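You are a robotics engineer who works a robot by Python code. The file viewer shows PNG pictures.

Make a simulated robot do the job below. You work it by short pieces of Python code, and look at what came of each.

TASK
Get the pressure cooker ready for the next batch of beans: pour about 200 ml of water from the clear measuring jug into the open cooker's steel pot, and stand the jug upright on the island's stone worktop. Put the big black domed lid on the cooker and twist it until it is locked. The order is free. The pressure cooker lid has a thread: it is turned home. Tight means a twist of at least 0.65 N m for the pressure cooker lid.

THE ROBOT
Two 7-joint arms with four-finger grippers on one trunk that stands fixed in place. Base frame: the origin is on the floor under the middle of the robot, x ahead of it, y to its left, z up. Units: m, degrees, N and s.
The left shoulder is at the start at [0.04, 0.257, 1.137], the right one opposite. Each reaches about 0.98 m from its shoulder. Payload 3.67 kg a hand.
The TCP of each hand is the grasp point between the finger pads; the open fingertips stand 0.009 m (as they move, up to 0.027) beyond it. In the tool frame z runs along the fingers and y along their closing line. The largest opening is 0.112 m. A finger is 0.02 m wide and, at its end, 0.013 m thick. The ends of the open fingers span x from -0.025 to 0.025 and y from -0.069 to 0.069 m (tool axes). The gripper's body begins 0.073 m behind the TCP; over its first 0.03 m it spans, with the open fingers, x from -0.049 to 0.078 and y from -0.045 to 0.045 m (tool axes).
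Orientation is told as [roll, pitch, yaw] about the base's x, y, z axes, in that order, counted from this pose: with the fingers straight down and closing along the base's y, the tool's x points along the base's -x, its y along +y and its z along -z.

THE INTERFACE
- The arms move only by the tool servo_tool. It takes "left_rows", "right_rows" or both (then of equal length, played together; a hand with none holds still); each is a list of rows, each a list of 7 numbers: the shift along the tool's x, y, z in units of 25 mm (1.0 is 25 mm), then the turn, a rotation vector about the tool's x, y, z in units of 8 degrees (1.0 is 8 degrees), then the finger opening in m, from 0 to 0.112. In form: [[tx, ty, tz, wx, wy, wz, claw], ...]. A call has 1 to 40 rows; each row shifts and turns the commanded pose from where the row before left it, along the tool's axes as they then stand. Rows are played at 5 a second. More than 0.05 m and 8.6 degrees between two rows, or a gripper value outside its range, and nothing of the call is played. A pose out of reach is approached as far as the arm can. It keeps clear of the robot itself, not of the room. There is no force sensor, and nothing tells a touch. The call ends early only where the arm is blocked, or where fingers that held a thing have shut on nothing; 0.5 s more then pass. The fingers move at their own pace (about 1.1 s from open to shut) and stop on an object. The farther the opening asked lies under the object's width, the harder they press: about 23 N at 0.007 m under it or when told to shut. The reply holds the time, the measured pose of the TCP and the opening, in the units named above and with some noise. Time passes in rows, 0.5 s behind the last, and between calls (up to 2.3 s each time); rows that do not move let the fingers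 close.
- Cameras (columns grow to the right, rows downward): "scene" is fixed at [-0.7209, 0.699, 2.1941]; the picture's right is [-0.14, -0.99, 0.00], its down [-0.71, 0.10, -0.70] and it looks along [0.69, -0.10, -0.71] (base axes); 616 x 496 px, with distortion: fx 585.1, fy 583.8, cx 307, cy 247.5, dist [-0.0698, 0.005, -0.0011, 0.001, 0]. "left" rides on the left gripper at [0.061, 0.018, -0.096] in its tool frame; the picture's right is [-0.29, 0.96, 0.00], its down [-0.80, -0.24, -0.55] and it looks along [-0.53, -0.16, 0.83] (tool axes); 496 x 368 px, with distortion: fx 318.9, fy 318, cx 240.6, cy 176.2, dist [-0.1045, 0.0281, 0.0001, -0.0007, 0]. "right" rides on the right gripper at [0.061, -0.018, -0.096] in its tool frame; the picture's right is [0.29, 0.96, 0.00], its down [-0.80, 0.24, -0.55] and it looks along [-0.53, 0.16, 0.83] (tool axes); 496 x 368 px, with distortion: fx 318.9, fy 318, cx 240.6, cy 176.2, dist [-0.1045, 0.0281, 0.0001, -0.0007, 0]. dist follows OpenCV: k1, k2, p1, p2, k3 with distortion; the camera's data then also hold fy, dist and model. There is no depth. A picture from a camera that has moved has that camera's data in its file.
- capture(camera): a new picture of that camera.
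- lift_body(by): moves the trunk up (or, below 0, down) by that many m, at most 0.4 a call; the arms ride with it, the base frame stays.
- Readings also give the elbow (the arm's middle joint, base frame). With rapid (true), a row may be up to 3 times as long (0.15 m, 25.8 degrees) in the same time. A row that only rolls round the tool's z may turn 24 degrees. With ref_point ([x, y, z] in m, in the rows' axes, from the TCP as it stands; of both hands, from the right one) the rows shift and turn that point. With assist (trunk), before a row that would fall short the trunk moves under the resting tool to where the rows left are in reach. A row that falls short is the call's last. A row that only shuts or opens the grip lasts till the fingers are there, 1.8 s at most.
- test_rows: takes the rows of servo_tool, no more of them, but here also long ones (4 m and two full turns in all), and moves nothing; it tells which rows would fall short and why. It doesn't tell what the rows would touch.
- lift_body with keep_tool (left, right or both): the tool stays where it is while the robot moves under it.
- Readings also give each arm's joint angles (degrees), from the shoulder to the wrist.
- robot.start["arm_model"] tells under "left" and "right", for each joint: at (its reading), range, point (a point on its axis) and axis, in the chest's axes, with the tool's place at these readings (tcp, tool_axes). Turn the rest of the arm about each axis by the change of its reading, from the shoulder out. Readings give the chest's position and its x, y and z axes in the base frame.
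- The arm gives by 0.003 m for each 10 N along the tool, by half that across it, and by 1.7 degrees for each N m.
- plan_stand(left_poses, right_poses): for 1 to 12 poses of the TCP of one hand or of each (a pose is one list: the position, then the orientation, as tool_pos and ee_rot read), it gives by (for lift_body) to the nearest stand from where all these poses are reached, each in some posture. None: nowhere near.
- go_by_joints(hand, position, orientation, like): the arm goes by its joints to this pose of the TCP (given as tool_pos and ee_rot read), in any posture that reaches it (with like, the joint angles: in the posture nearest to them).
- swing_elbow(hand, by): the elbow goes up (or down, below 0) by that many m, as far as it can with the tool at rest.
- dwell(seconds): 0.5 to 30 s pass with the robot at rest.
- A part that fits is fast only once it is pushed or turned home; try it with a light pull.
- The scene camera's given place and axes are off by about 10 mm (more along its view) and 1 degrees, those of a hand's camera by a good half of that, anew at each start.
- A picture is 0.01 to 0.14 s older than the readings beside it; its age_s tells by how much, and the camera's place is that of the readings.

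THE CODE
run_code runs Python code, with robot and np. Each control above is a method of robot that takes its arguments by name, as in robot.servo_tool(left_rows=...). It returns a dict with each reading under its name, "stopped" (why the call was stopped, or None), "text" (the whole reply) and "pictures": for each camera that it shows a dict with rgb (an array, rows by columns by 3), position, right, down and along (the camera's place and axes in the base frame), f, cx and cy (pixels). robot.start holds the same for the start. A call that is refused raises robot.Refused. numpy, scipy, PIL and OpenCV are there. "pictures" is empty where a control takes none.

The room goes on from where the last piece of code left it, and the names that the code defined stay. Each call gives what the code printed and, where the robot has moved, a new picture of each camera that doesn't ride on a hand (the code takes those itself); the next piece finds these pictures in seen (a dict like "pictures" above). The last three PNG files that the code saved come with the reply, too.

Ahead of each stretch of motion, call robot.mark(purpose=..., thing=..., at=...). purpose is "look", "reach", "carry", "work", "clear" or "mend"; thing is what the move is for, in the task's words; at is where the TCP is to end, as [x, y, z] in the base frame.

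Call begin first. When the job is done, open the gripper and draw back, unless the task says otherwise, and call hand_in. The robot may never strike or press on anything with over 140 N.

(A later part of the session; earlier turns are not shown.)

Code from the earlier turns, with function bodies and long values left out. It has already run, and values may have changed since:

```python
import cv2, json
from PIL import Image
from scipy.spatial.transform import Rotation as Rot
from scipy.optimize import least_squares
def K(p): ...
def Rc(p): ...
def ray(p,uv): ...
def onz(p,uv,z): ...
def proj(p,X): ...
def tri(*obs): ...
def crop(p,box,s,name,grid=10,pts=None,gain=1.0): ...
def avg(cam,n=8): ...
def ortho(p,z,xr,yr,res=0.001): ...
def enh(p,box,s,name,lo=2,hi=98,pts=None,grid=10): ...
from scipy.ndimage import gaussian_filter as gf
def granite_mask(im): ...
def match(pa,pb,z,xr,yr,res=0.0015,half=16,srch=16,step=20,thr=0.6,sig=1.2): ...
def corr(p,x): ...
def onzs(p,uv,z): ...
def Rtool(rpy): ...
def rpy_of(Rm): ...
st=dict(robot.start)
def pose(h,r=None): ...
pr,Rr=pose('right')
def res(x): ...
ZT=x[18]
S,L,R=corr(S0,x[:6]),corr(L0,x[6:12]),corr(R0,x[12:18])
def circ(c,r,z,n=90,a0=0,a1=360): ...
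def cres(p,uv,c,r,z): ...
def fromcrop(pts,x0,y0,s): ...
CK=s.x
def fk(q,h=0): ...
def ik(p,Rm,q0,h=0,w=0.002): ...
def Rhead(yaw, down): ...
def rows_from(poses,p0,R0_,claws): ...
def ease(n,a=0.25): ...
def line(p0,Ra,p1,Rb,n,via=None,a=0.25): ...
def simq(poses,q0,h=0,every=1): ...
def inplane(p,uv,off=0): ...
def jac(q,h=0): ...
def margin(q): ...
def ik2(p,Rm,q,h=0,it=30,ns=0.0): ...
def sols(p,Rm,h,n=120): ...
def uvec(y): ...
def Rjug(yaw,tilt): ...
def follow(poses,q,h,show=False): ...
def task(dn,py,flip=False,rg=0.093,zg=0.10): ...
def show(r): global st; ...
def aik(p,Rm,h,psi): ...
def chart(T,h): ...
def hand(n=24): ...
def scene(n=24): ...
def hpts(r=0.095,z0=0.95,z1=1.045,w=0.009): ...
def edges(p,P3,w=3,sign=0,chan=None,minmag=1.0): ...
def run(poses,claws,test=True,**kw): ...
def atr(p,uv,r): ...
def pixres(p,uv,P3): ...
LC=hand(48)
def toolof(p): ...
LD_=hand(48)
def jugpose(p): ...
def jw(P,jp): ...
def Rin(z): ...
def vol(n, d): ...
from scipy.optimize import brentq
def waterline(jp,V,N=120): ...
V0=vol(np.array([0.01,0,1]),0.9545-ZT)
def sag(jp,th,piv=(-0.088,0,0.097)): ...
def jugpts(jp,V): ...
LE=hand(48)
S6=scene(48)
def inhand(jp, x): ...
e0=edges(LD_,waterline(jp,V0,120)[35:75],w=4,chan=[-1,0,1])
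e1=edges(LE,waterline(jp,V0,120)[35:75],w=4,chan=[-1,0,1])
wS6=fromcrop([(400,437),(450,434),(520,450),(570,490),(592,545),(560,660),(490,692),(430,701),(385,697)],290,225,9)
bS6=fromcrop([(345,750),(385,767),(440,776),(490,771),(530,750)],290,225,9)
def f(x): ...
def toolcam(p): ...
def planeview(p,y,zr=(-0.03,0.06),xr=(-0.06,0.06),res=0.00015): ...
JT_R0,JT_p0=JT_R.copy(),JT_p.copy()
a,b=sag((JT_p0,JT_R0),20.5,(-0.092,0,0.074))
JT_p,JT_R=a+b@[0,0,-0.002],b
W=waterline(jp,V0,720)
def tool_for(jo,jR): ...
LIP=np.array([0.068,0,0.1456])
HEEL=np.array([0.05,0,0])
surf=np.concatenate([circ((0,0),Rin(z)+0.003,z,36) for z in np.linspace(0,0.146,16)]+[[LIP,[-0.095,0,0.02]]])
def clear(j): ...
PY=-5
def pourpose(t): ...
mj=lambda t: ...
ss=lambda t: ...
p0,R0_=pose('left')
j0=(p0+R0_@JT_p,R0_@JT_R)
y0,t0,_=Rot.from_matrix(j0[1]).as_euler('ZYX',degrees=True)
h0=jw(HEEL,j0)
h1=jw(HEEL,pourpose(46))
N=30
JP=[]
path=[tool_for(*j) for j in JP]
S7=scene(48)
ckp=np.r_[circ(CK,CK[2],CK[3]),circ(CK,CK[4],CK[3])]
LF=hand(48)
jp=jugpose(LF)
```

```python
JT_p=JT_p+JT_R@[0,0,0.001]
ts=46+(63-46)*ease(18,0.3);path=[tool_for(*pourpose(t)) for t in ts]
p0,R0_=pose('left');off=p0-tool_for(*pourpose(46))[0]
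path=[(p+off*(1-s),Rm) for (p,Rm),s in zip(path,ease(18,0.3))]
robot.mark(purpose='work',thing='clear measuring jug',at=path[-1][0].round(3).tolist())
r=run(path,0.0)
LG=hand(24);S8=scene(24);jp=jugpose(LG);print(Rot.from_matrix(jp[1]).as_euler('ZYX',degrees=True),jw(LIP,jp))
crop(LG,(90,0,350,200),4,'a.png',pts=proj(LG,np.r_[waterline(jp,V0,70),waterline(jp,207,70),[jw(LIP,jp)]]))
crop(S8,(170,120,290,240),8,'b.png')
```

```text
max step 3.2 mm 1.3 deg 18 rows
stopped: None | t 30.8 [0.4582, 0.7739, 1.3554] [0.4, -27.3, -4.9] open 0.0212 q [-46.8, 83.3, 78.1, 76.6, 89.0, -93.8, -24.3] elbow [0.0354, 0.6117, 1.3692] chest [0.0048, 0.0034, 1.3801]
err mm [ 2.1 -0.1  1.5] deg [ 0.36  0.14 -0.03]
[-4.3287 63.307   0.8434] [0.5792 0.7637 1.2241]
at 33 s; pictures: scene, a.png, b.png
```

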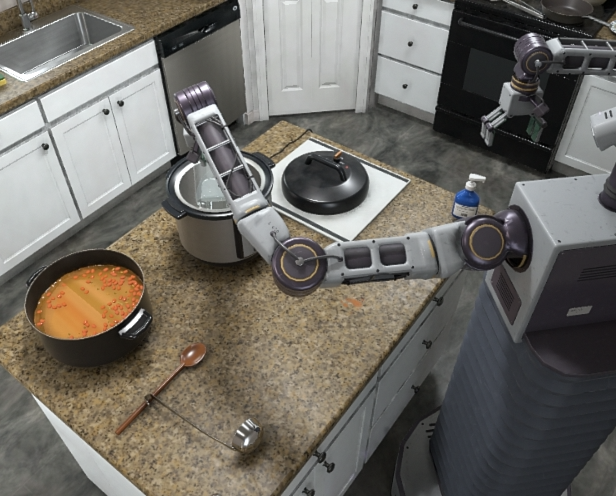

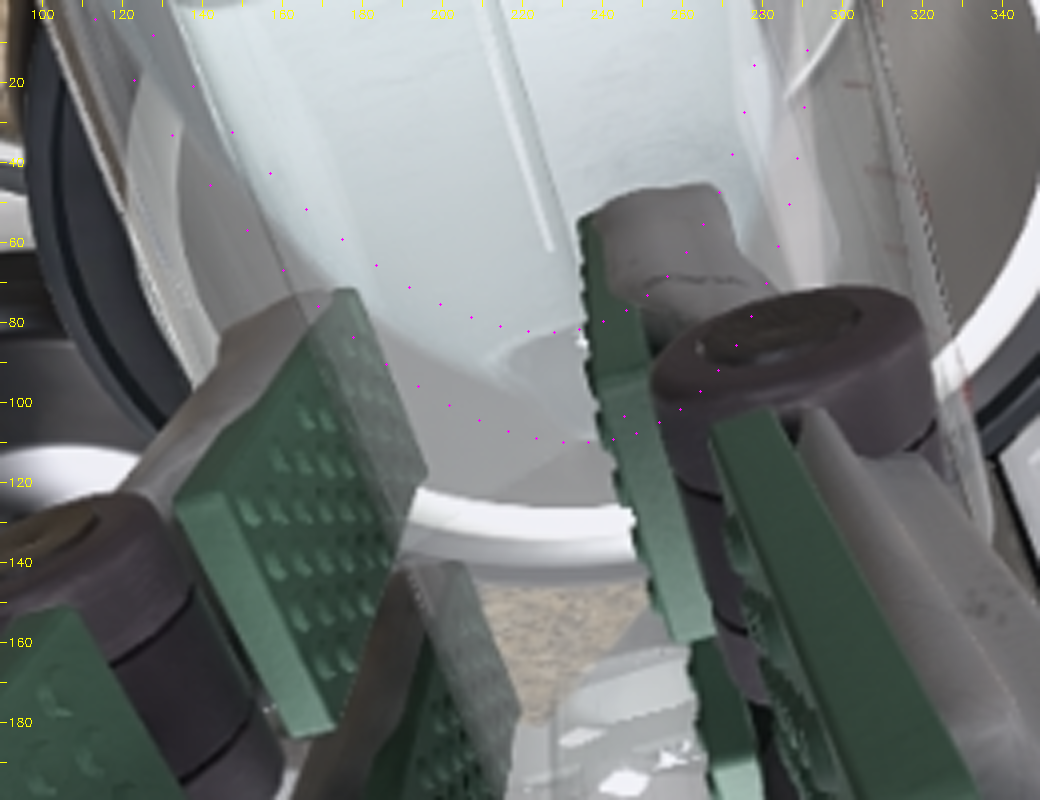

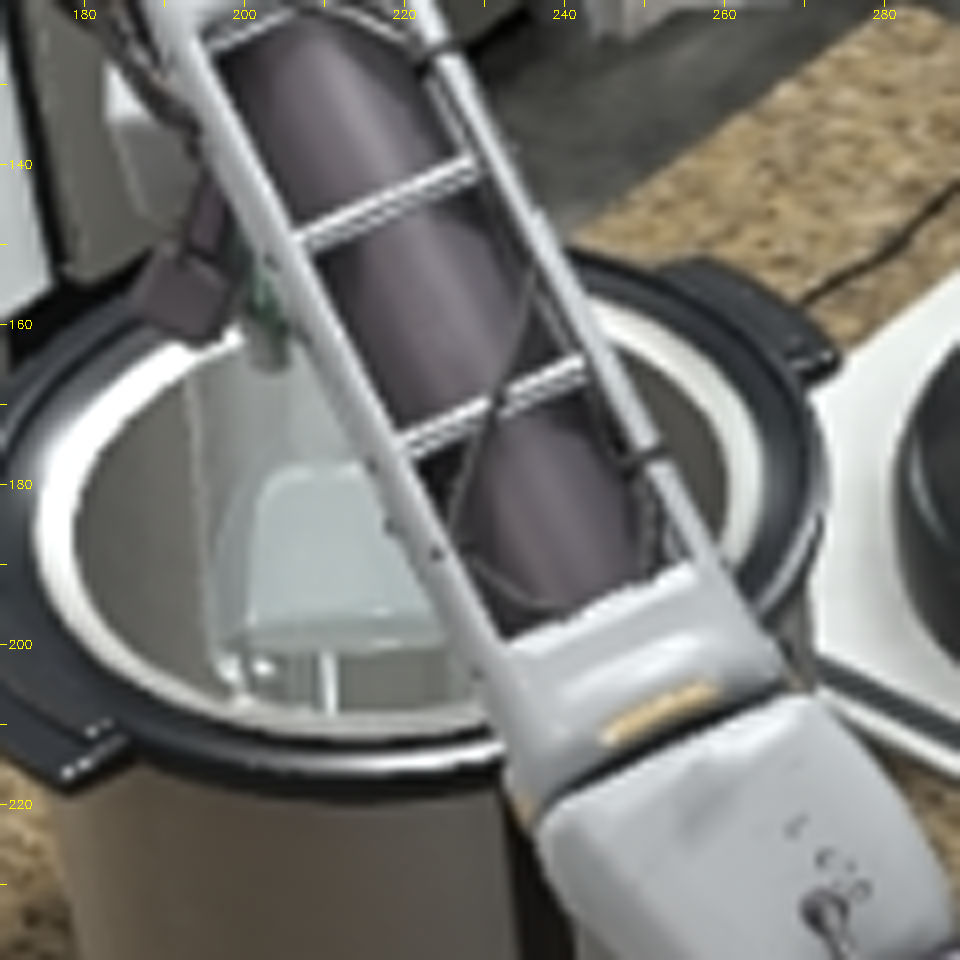

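```python
def sharp(p,k=3,s=6):
    q=dict(p);g=p['rgb'].astype(float);q['rgb']=np.clip(g+k*(g-gf(g,(s,s,0))),0,255).astype(np.uint8);return q
def chroma(p,k=12):
    q=dict(p);g=p['rgb'].astype(float);c=((g[...,1]+g[...,2])/2-g[...,0])/(g.mean(2)+10)*150;q['rgb']=np.repeat(np.clip(90+k*c,0,255)[...,None],3,2).astype(np.uint8);return q
LH=hand(48);S9=scene(48);jp=jugpose(LH);print(Rot.from_matrix(jp[1]).as_euler('ZYX',degrees=True),jw(LIP,jp))
crop(sharp(LH,1.5),(90,0,350,150),4,'a.png')
crop(chroma(LH),(90,0,350,150),4,'b.png',pts=proj(LH,np.r_[waterline(jp,300,70),waterline(jp,250,70),waterline(jp,200,70),[jw(LIP,jp)]]))
crop(S9,(180,160,250,220),14,'c.png',pts=proj(S9,jugpts(jp,220)))
```

```text
[-4.3256 63.2759  0.848 ] [0.5792 0.7637 1.2243]
at 40 s; pictures: a.png, b.png, c.png
```

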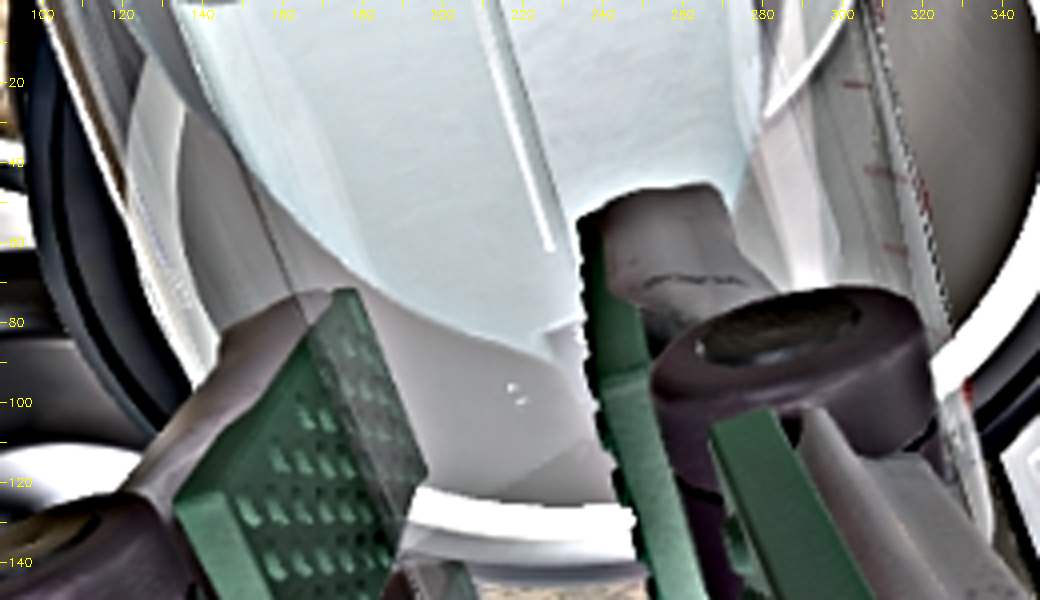

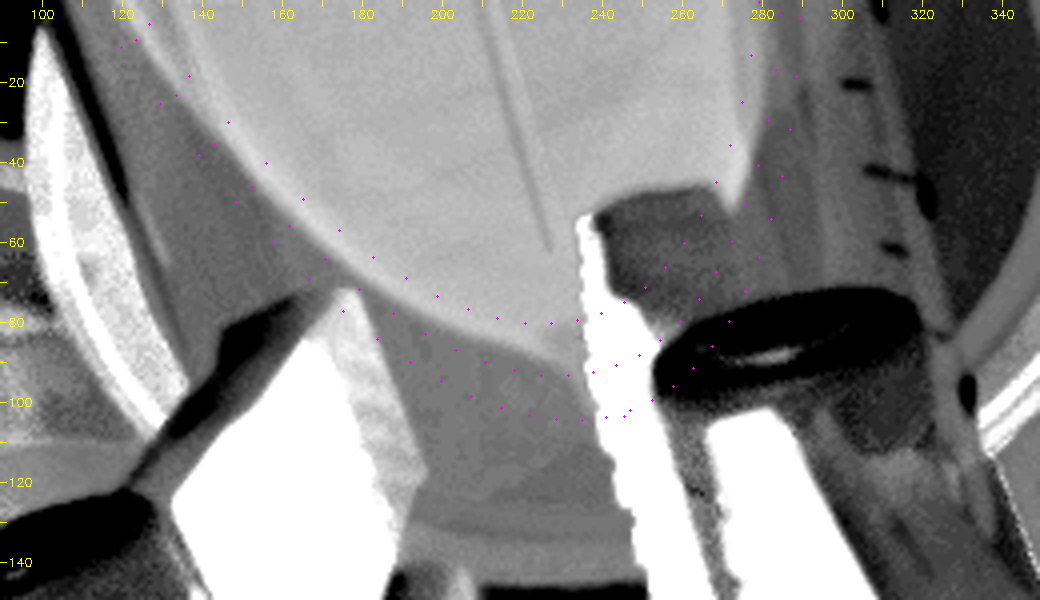

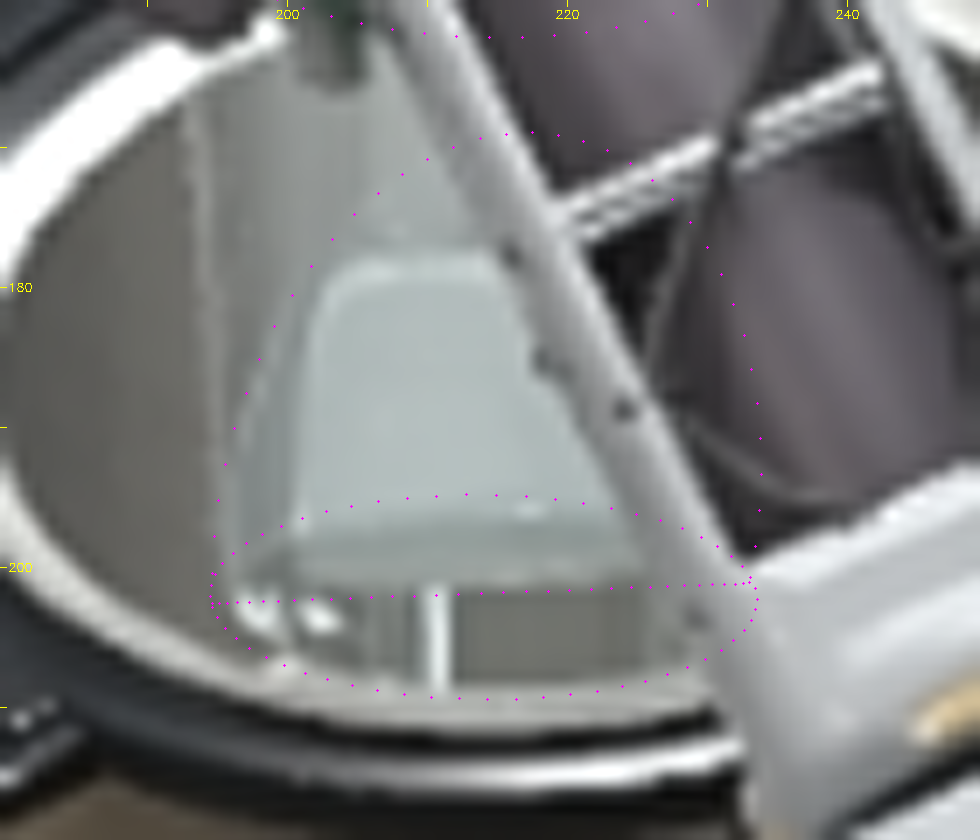

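```python
def chr2(p):
    q=dict(p);g=p['rgb'].astype(float);c=((g[...,1]+g[...,2])/2-g[...,0])/(g.mean(2)+10)*150;q['rgb']=np.repeat(c[...,None],3,2);return q
def okpix(e): return e[(e[:,1]>3)&(((e[:,0]<212)&((e[:,1]<68)|(e[:,0]>184)))|((e[:,0]>230)&(e[:,1]<42)))]
def outline(p,V,w=5):
    jp=jugpose(p);W=waterline(jp,V,200);Z=(W-jp[0])@jp[1];W=W[(Z[:,2]>0.03)&(Z[:,2]<0.118)]
    return okpix(edges(chr2(p),W,w=w,minmag=0.8))
def fitV(p,e,V,x=(0,0,0)):
    def f(v):
        j=inhand(jugpose(p),[x[0],x[1],x[2],v[1]/1000]);return pixres(p,e,waterline(j,v[0],900))
    s=least_squares(f,[V,0.1],loss='soft_l1',diff_step=1e-3,x_scale=[10,1]);return s.x.round(1),round(np.median(abs(s.fun)),2),len(e)
eF=outline(LF,330);eH=outline(LH,230)
for x in [(0,0,0),(1,0,0),(-1,0,0),(0,0.002,0),(0,-0.002,0),(0,0,0.002)]:
    print(x,fitV(LE,e1,320,x),fitV(LD_,e0,320,x),fitV(LF,eF,320,x),fitV(LH,eH,230,x))
def onwall(p,uv,far=True,t=0.002):
    jp=jugpose(p);o,d=ray(p,uv);o=(o-jp[0])@jp[1];d=d@jp[1];s=np.linspace(0.05,0.35,3000);P=o+s[:,None]*d;g=np.hypot(P[:,0],P[:,1])-Rin(P[:,2])-t
    k=np.where(g<0)[0];k=g.argmin() if len(k)==0 else k[-1 if far else 0];return P[k]
for uv in [(300,19.5),(307,20.5),(305,41.5),(317,44),(310,60.5),(316,62.5),(331,97)]: print(uv,onwall(LH,uv),onwall(LH,uv,False))
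```

```text
(0, 0, 0) (array([335.3,   0.6]), np.float64(0.18), 32) (array([343.7,  -1.6]), np.float64(0.45), 32) (array([333.2,  -0.4]), np.float64(0.29), 64) (array([230.7,  -0.2]), np.float64(0.9), 37)
(1, 0, 0) (array([346.2,   0.7]), np.float64(0.17), 32) (array([354.6,  -1.5]), np.float64(0.45), 32) (array([339.2,  -0.4]), np.float64(0.25), 64) (array([232.8,  -0.2]), np.float64(1.01), 37)
(-1, 0, 0) (array([324.3,   0.5]), np.float64(0.18), 32) (array([332.6,  -1.6]), np.float64(0.43), 32) (array([326.9,  -0.4]), np.float64(0.36), 64) (array([229. ,  -0.1]), np.float64(0.68), 37)
(0, 0.002, 0) (array([336.7,   0.1]), np.float64(0.19), 32) (array([345.1,  -2. ]), np.float64(0.42), 32) (array([337.6,  -0.7]), np.float64(0.24), 64) (array([235.2,  -0.4]), np.float64(0.96), 37)
(0, -0.002, 0) (array([333.9,   1.1]), np.float64(0.17), 32) (array([342.2,  -1.1]), np.float64(0.47), 32) (array([328.7,  -0.2]), np.float64(0.36), 64) (array([226.5,   0.1]), np.float64(0.82), 37)
(0, 0, 0.002) (array([319.3,   0.5]), np.float64(0.18), 32) (array([327.7,  -1.6]), np.float64(0.44), 32) (array([318.5,  -0.4]), np.float64(0.27), 64) (array([222. ,  -0.2]), np.float64(0.92), 37)
(300, 19.5) [0.0184 0.0514 0.0821] [-0.0308  0.0446  0.0734]
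(307, 20.5) [0.0085 0.054  0.082 ] [-0.0237  0.0489  0.076 ]
(305, 41.5) [0.0188 0.0521 0.0961] [-0.0311  0.045   0.0841]
(317, 44) [-0.0088  0.0545  0.0926] [-0.0088  0.0545  0.0926]
(310, 60.5) [0.018  0.053  0.1088] [-0.0308  0.0459  0.0941]
(316, 62.5) [0.0092 0.0552 0.1084] [-0.0246  0.0497  0.0978]
(331, 97) [-0.0099  0.0578  0.1256] [-0.0099  0.0578  0.1256]
at 40 s; pictures: none, as the robot has not moved
```

```python
def setpose(p):
    a,b=toolof(p);st['left_tool_pos']=a;st['left_ee_rot']=rpy_of(b)
setpose(LH);j0=jugpose(LH);lip0=jw(LIP,j0);ax=uvec(PY+90);path=[]
for s_ in ease(10,0.35):
    jR=Rot.from_rotvec(ax*np.radians(5.7*s_)).as_matrix()@j0[1];path.append(tool_for(lip0+[0,0,-0.013*s_]-jR@LIP,jR))
robot.mark(purpose='work',thing='clear measuring jug',at=path[-1][0].round(3).tolist())
r=run(path,0.0)
LI=hand(16);jp=jugpose(LI);print(Rot.from_matrix(jp[1]).as_euler('ZYX',degrees=True),jw(LIP,jp))
crop(chroma(LI),(90,0,350,150),4,'b.png',pts=proj(LI,np.r_[waterline(jp,180,70),waterline(jp,130,70),[jw(LIP,jp)]]))
crop(LI,(0,0,496,368),2,'a.png',grid=20)
```

```text
max step 2.1 mm 0.9 deg 10 rows
stopped: None | t 42.1 [0.4709, 0.7726, 1.3538] [0.5, -21.7, -4.9] open 0.0212 q [-47.6, 88.4, 76.1, 72.0, 88.6, -96.5, -24.2] elbow [0.0636, 0.6085, 1.3889] chest [0.0046, 0.0046, 1.3798]
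err mm [-0.8 -0.7 -0.3] deg [ 0.04 -0.21  0.09]
[-4.3215 68.8251  0.7976] [0.5784 0.7621 1.2116]
at 43 s; pictures: scene, b.png, a.png
```

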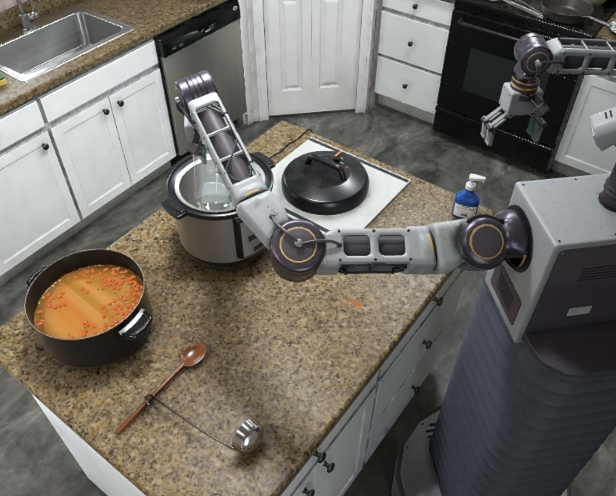

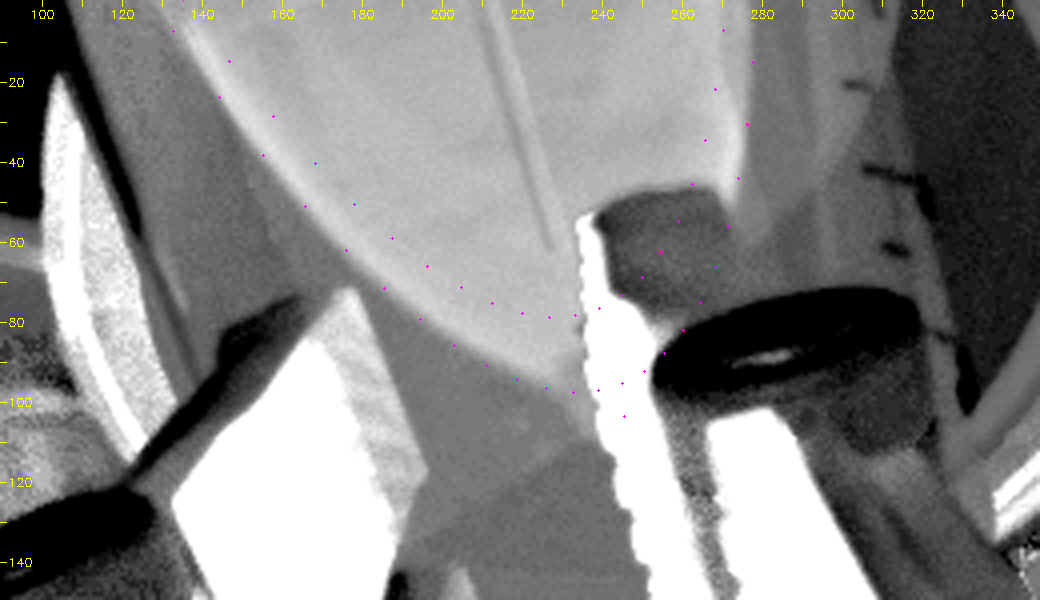

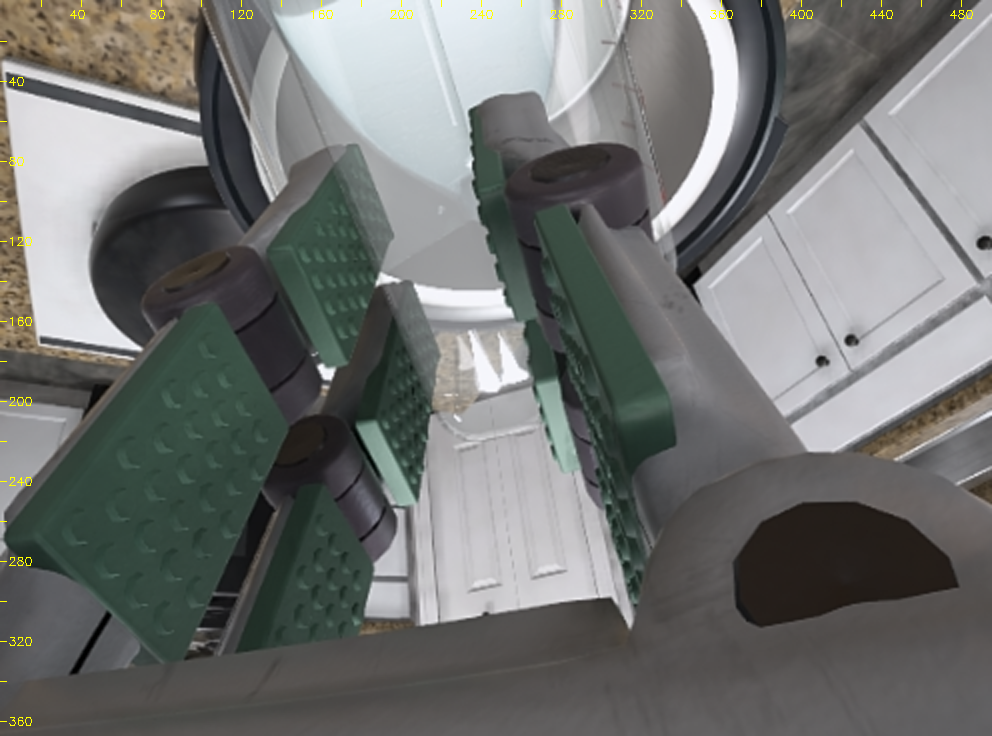

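```python
LJ=hand(32);S10=scene(32);jp=jugpose(LJ);print(Rot.from_matrix(jp[1]).as_euler('ZYX',degrees=True),jw(LIP,jp))
for V in (130,145,160):
    e=outline(LJ,V);print(V,fitV(LJ,e,V))
V1=fitV(LJ,outline(LJ,145),145)[0][0]
crop(chroma(LJ),(90,0,350,150),4,'b.png',pts=proj(LJ,np.r_[waterline(jp,V1,100),[jw(LIP,jp)]]))
crop(S10,(180,160,250,220),14,'c.png',pts=proj(S10,jugpts(jp,V1)))
```

```text
[-4.3328 68.8077  0.7769] [0.5789 0.7621 1.2115]
130 (array([146.4,  -0. ]), np.float64(0.35), 31)
145 (array([146.6,  -0. ]), np.float64(0.32), 31)
160 (array([147.1,  -0. ]), np.float64(0.34), 30)
at 48 s; pictures: b.png, c.png
```

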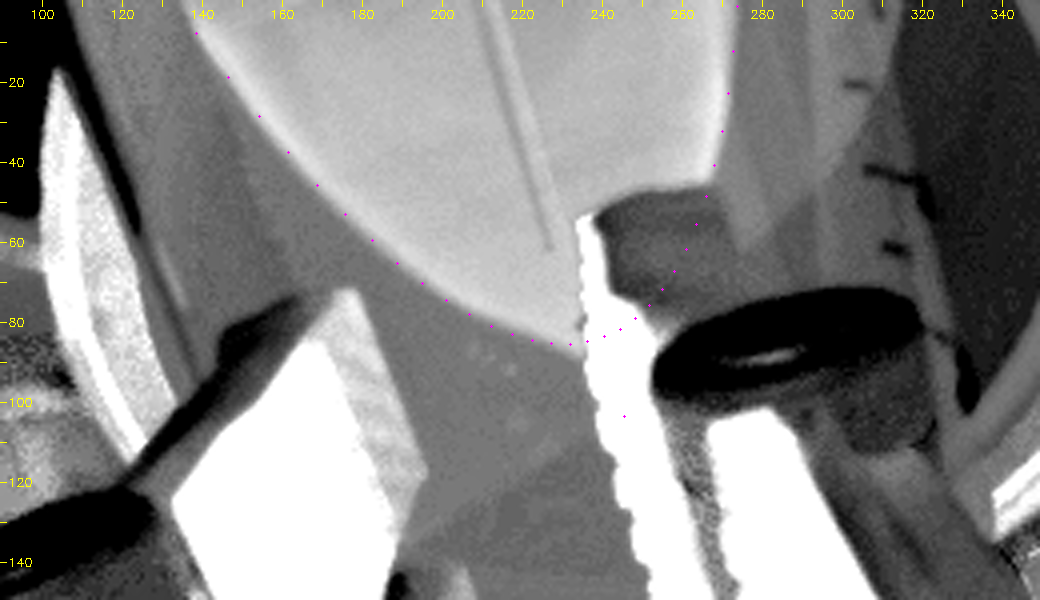

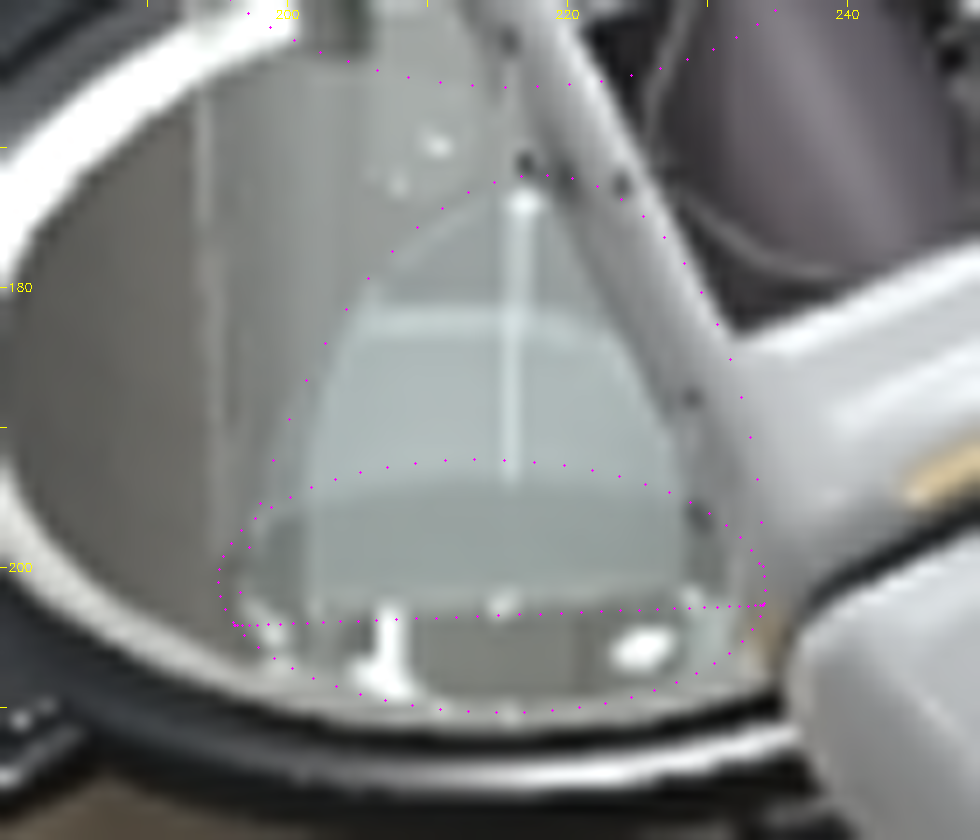

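```python
setpose(LJ);j0=jugpose(LJ);lip0=jw(LIP,j0);path=[]
for s_ in ease(3,0.35):
    jR=Rot.from_rotvec(ax*np.radians(1.35*s_)).as_matrix()@j0[1];path.append(tool_for(lip0+[0,0,-0.003*s_]-jR@LIP,jR))
robot.mark(purpose='work',thing='clear measuring jug',at=path[-1][0].round(3).tolist())
r=run(path,0.0)
# camera body extent (from the right hand in the first scene picture)
q=dict(S);bx=[]
Rcam=np.array([[0.29,0.96,0],[-0.80,0.24,-0.55],[-0.53,0.16,0.83]]).T
for a in(-.012,.012):
    for b in(-.012,.012):
        for c in np.linspace(-0.025,0,8): bx.append(np.array([0.061,-0.018,-0.096])+Rcam@[a,b,c])
crop(S,(490,70,560,140),12,'a.png',pts=proj(S,pr+np.array(bx)@Rr.T),gain=1.5);print(np.array(bx).max(0))
```

```text
max step 1.8 mm 0.7 deg 3 rows
stopped: None | t 49.0 [0.4725, 0.7725, 1.3518] [0.3, -20.4, -4.7] open 0.0212 q [-47.9, 89.5, 75.6, 70.8, 88.7, -97.0, -24.3] elbow [0.0662, 0.6065, 1.3939] chest [0.0048, 0.0045, 1.3798]
err mm [-1.8  1.  -1.6] deg [-0.05 -0.08  0.16]
[ 0.0873 -0.0036 -0.0894]
at 49 s; pictures: scene, a.png
```

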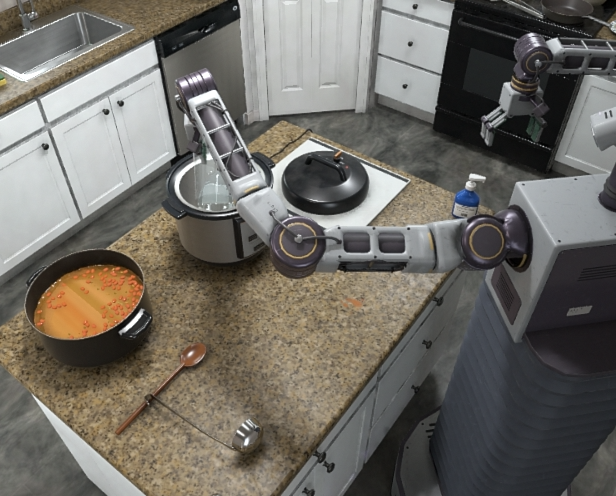

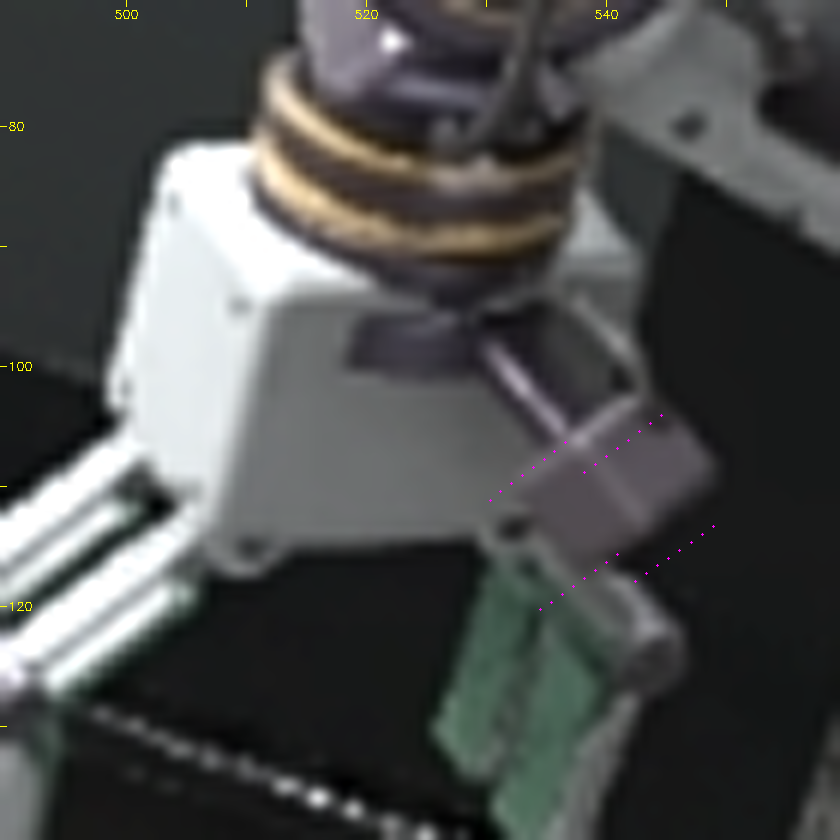

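```python
LK=hand(32);S11=scene(32);jp=jugpose(LK);print(Rot.from_matrix(jp[1]).as_euler('ZYX',degrees=True),jw(LIP,jp))
for V in (120,130,140):
    e=outline(LK,V);print(V,fitV(LK,e,V))
V1=fitV(LK,outline(LK,130),130)[0][0]
crop(chroma(LK),(90,0,350,150),4,'b.png',pts=proj(LK,np.r_[waterline(jp,V1,100),[jw(LIP,jp)]]))
crop(S11,(180,160,250,220),14,'c.png',pts=proj(S11,jugpts(jp,V1)))
```

```text
[-4.6618 70.0766  0.5372] [0.5788 0.7622 1.2092]
120 (array([124.8,   0.1]), np.float64(0.82), 28)
130 (array([124.8,   0.1]), np.float64(0.86), 28)
140 (array([126.3,  -0. ]), np.float64(0.59), 29)
at 54 s; pictures: b.png, c.png
```

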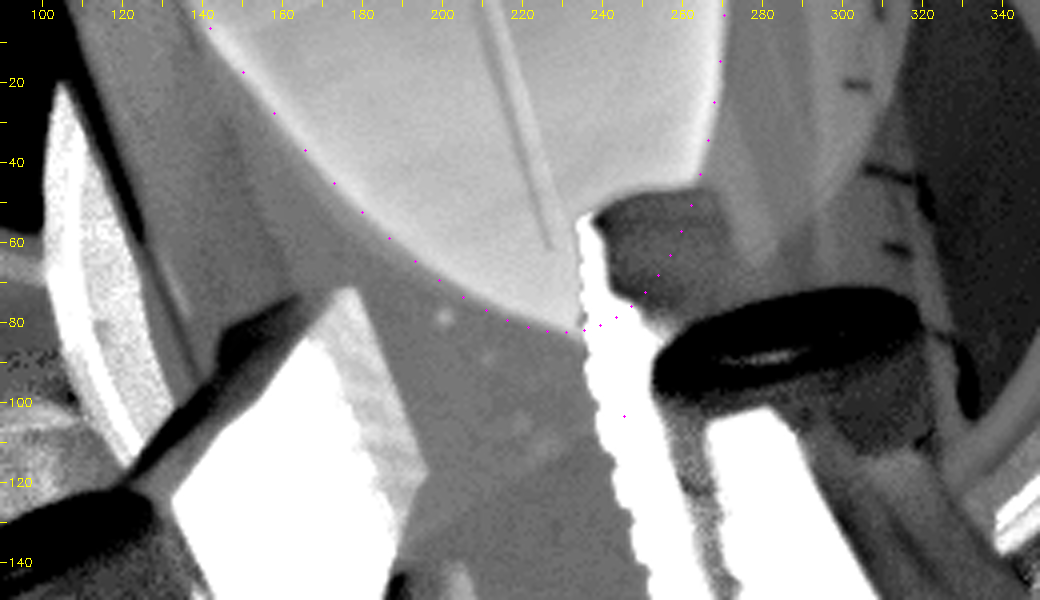

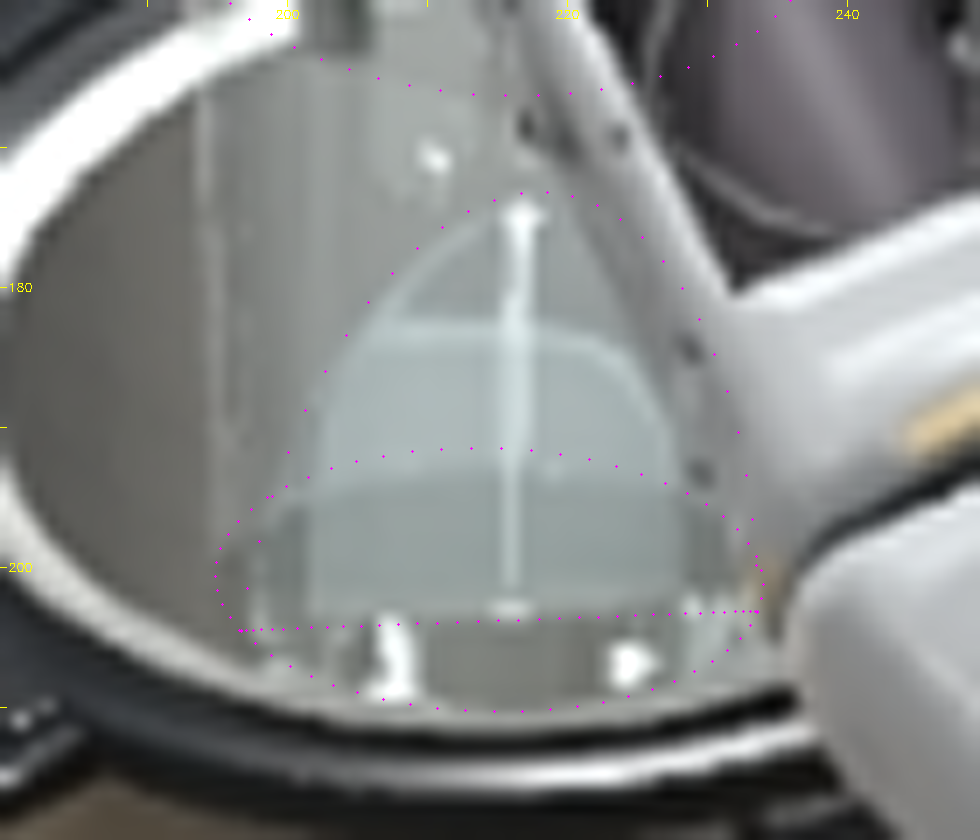

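```python
setpose(LK);j0=jugpose(LK);y0,t0,_=Rot.from_matrix(j0[1]).as_euler('ZYX',degrees=True)
JP=[];n1=9
for t in np.arange(1,n1+1)/n1: JP.append(pourpose(t0+(46-t0)*(t*t*(2-t)*0.6+0.4*ss(t))))
YS=-32;jE=(np.array([0.314,0.472,ZT+0.015]),Rjug(YS,1.5))
h0=jw(HEEL,JP[-1]);h1=jw(HEEL,jE);N=24
for t in np.arange(1,N+1)/N:
    s=ss(t);B=[h0,np.r_[h1[:2]*0.75+h0[:2]*0.25,h0[2]+0.05],h1+[0,0,0.22],h1]
    h=(1-s)**3*B[0]+3*s*(1-s)**2*B[1]+3*s*s*(1-s)*B[2]+s**3*B[3]
    jR=Rjug(PY+(YS-PY)*ss((t-0.05)/0.8),1.5+44.5*(1-t)**1.3);JP.append((h-jR@HEEL,jR))
path=[tool_for(*j) for j in JP];print(np.array([clear(j) for j in JP]).round(3))
assert min(clear(j) for j in JP)>0.018
robot.mark(purpose='carry',thing='clear measuring jug',at=(path[-1][0]-[0,0,0.015]).round(3).tolist())
r=run(path,0.0)
LM=hand(32);S12=scene(32);jp=jugpose(LM);print(Rot.from_matrix(jp[1]).as_euler('ZYX',degrees=True),jp[0])
Image.fromarray(np.hstack([planeview(LE,-0.0106),planeview(LM,-0.0106)])).save('c.png')
crop(S12,(270,240,380,350),8,'b.png',pts=proj(S12,jugpts(jp,125)))
```

```text
[0.022 0.022 0.022 0.022 0.022 0.022 0.022 0.022 0.022 0.023 0.025 0.028
 0.031 0.036 0.045 0.058 0.074 0.09  0.106 0.122 0.135 0.147 0.157 0.164
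 0.17  0.174 0.177 0.179 0.182 0.183 0.184 0.185 0.185]
max step 29.4 mm 3.6 deg 33 rows
stopped: None | t 61.4 [0.2278, 0.526, 1.019] [0.3, -88.5, -32.0] open 0.0212 q [-25.4, -3.3, 69.6, 102.3, 111.1, -99.6, -90.5] elbow [-0.1, 0.265, 1.0581] chest [0.0036, 0.0015, 1.3811]
err mm [-0.7 -0.5 -2.9] deg [0.49 0.25 0.14]
[-31.9102   2.1293   0.3706] [0.3132 0.4726 0.9195]
at 61 s; pictures: scene, c.png, b.png
```

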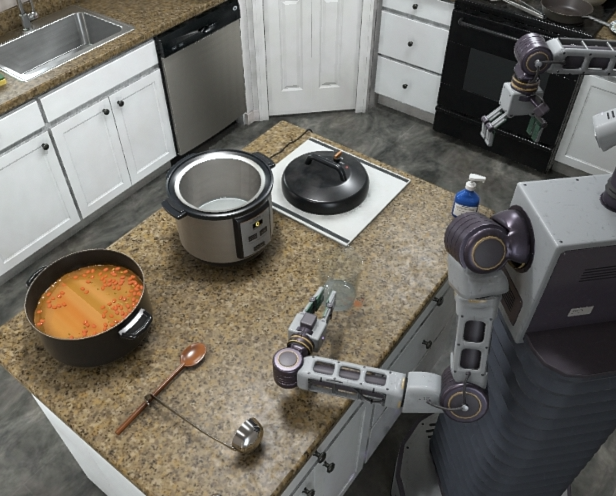

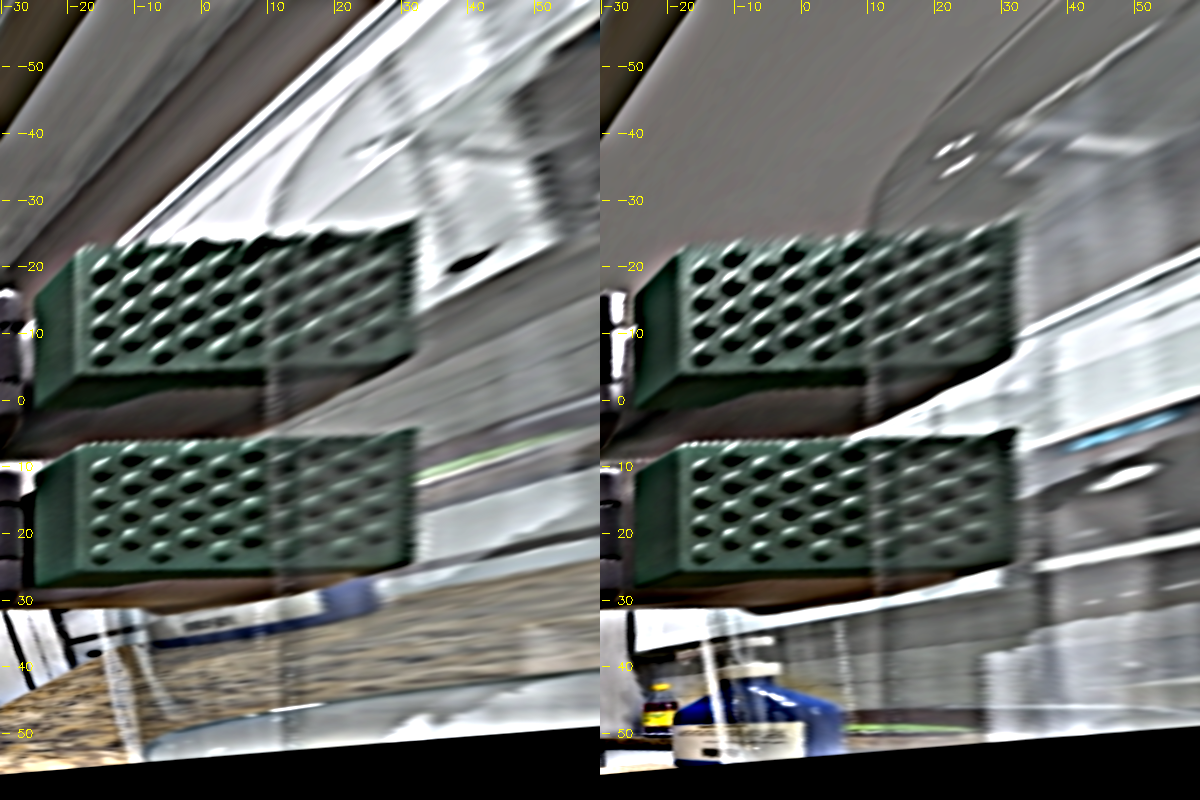

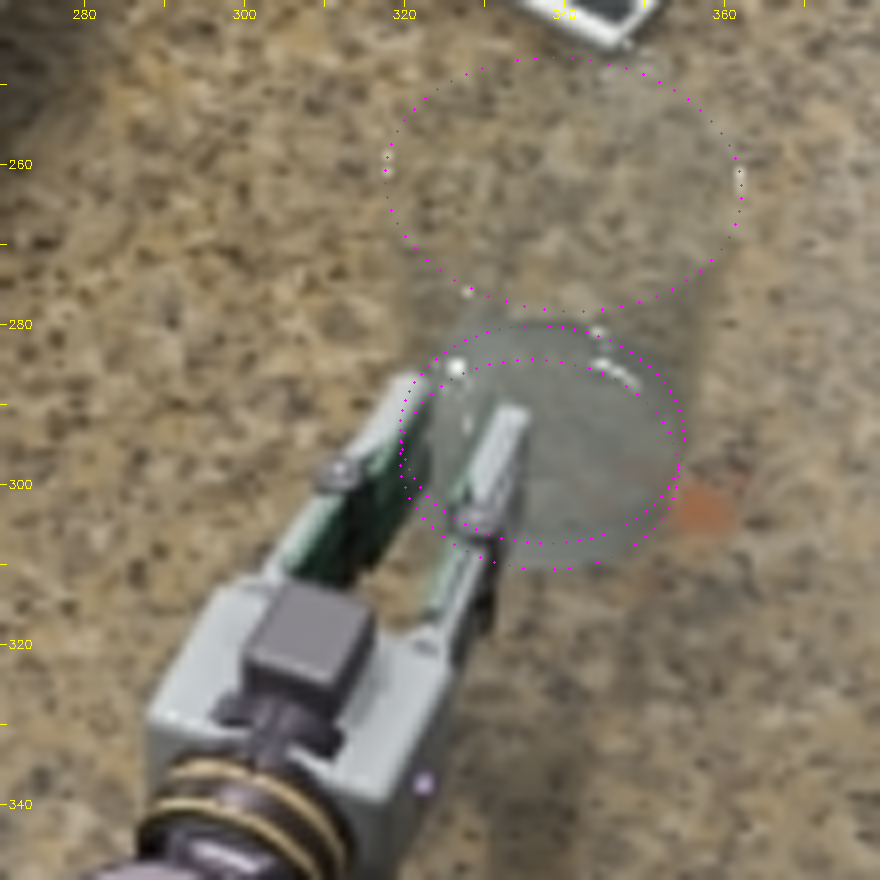

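```python
setpose(LM);p0,R0_=pose('left')
pS,RS=tool_for(np.array([0.314,0.472,ZT-0.0005]),Rjug(YS,0.8))
robot.mark(purpose='carry',thing='clear measuring jug',at=pS.round(3).tolist())
r=run(line(p0,R0_,pS,RS,4),0.0)
robot.mark(purpose='clear',thing='clear measuring jug',at=(pS-RS[:,2]*0.05+[0,0,0.03]).round(3).tolist())
r=robot.servo_tool(left_rows=[[0,0,0,0,0,0,0.06]]);show(r)
LN=hand(32);S13=scene(48)
jp=(np.array([0.314,0.472,ZT]),Rjug(YS,0))
crop(S13,(290,240,380,330),10,'a.png',pts=proj(S13,jugpts(jp,125)))
crop(S13,(270,135,380,225),9,'b.png',gain=1.8)
crop(LC,(295,0,490,110),5,'c.png',gain=1.6)
```

```text
max step 4.8 mm 0.5 deg 4 rows
stopped: None | t 63.2 [0.2275, 0.5286, 1.0037] [-109.3, -89.3, 77.6] open 0.0212 q [-24.5, -2.9, 69.2, 98.6, 111.6, -100.5, -92.4] elbow [-0.0961, 0.2706, 1.0549] chest [0.0036, 0.0015, 1.3811]
err mm [ 0.1  1.5 -1.5] deg [-0.62 -0.27  0.15]
stopped: None | t 64.0 [0.2275, 0.5281, 1.0036] [-106.2, -89.2, 74.4] open 0.0603 q [-24.5, -2.9, 69.2, 98.7, 111.6, -100.4, -92.3] elbow [-0.0961, 0.2706, 1.0549] chest [0.0034, 0.0013, 1.3811]
at 64 s; pictures: scene, a.png, b.png, c.png
```

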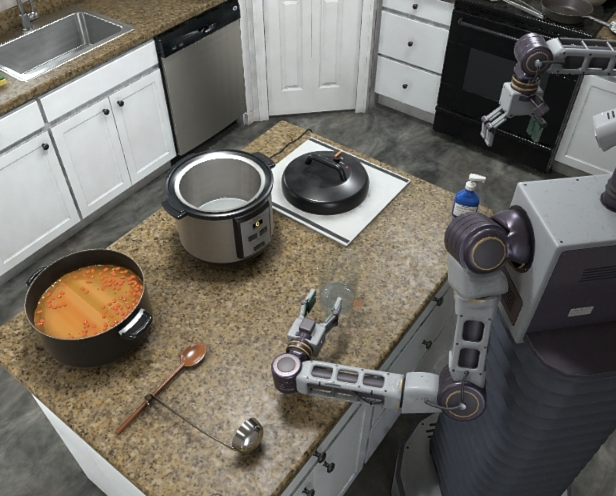

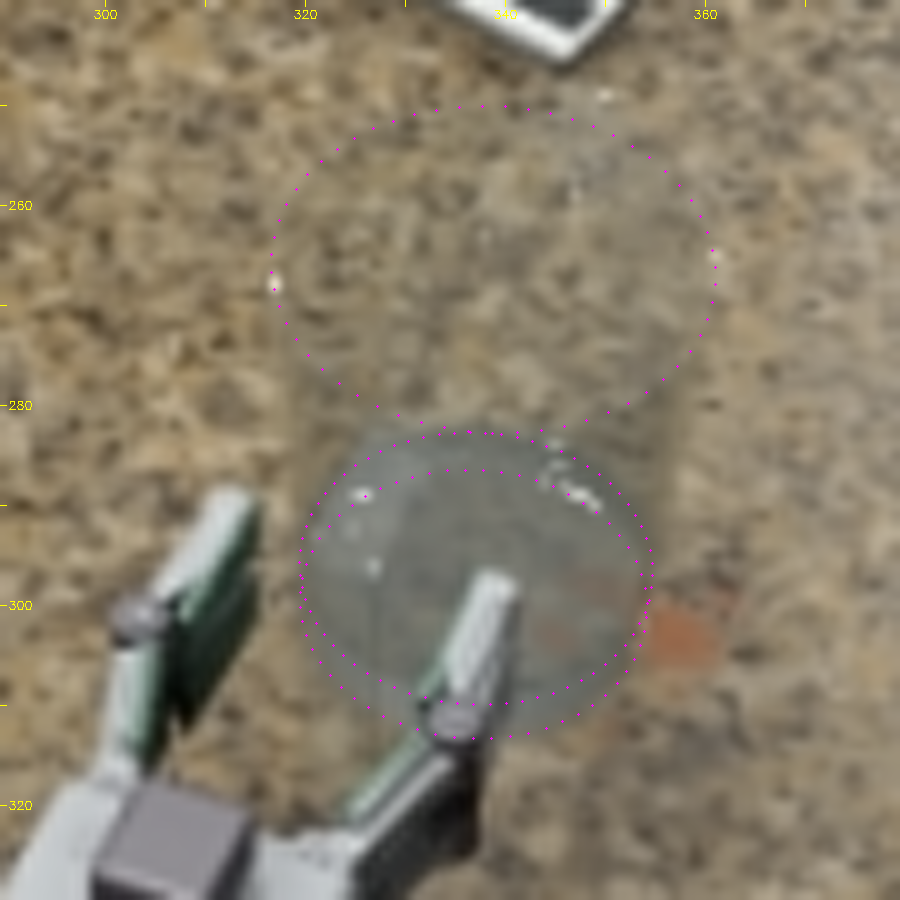

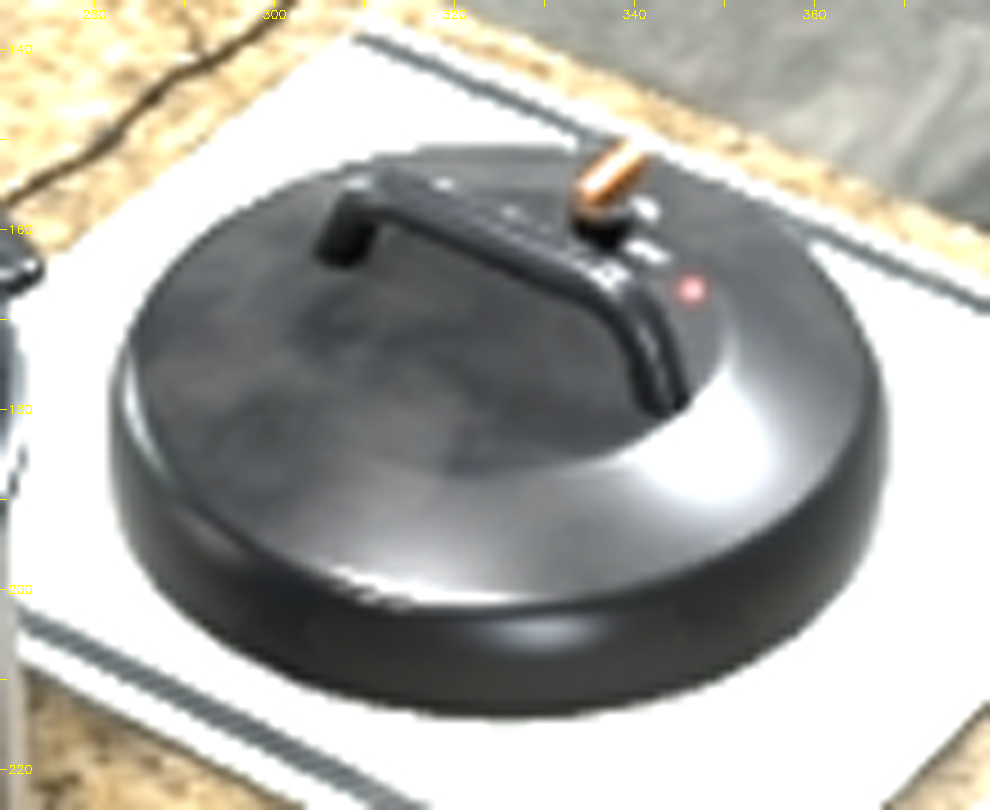

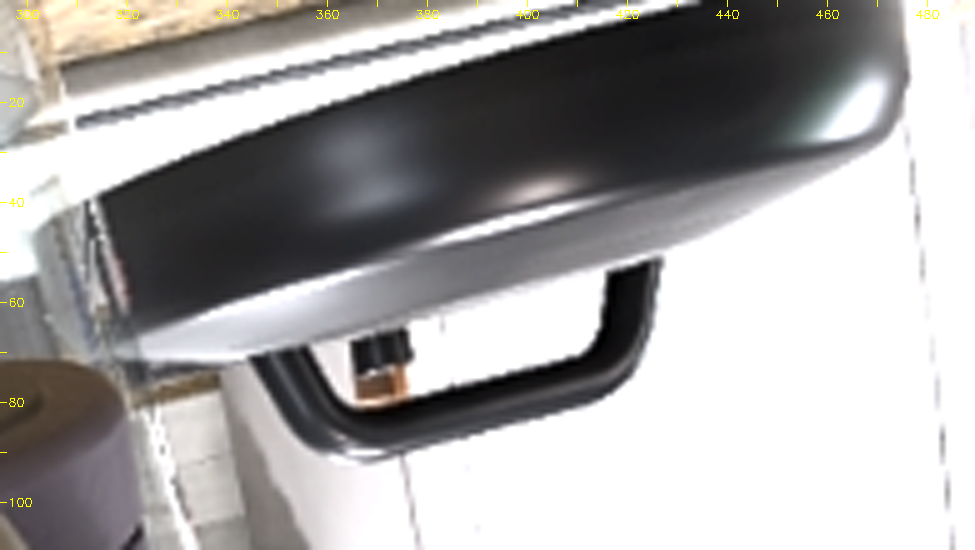

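```python
def oview(p,c,z,half=0.19,res=0.0004,gain=1.0):
    return np.clip(ortho(p,z,(c[0]-half,c[0]+half),(c[1]-half,c[1]+half),res)*float(gain),0,255).astype(np.uint8)
# cooker: inner and outer edge of the steel flange
def arcs(p,r,z,rs,w=3,sign=0,n=3,c=None,mm=3):
    c=CK if c is None else c
    o=[edges(p,circ(c,r,z,max(3,int((b-a)/n)),a,b),w=w,sign=sign,minmag=mm) for a,b in rs];o=[k for k in o if len(k)];return np.concatenate(o)
for p,nm in ((LK,'a.png'),(LF,'b.png')):
    im=oview(p,CK,1.138,gain=1.5).copy()
    for r_ in (0.1164,0.1298,0.146,0.153):
        for a in range(0,360,5): cv2.circle(im,(int(475-r_*np.sin(np.radians(a))/0.0004),int(475-r_*np.cos(np.radians(a))/0.0004)),1,(255,0,255),-1)
    Image.fromarray(im).save(nm)
crop(S13,(155,140,285,230),8,'c.png',gain=1.0)
```

```text
at 64 s; pictures: a.png, b.png, c.png
```

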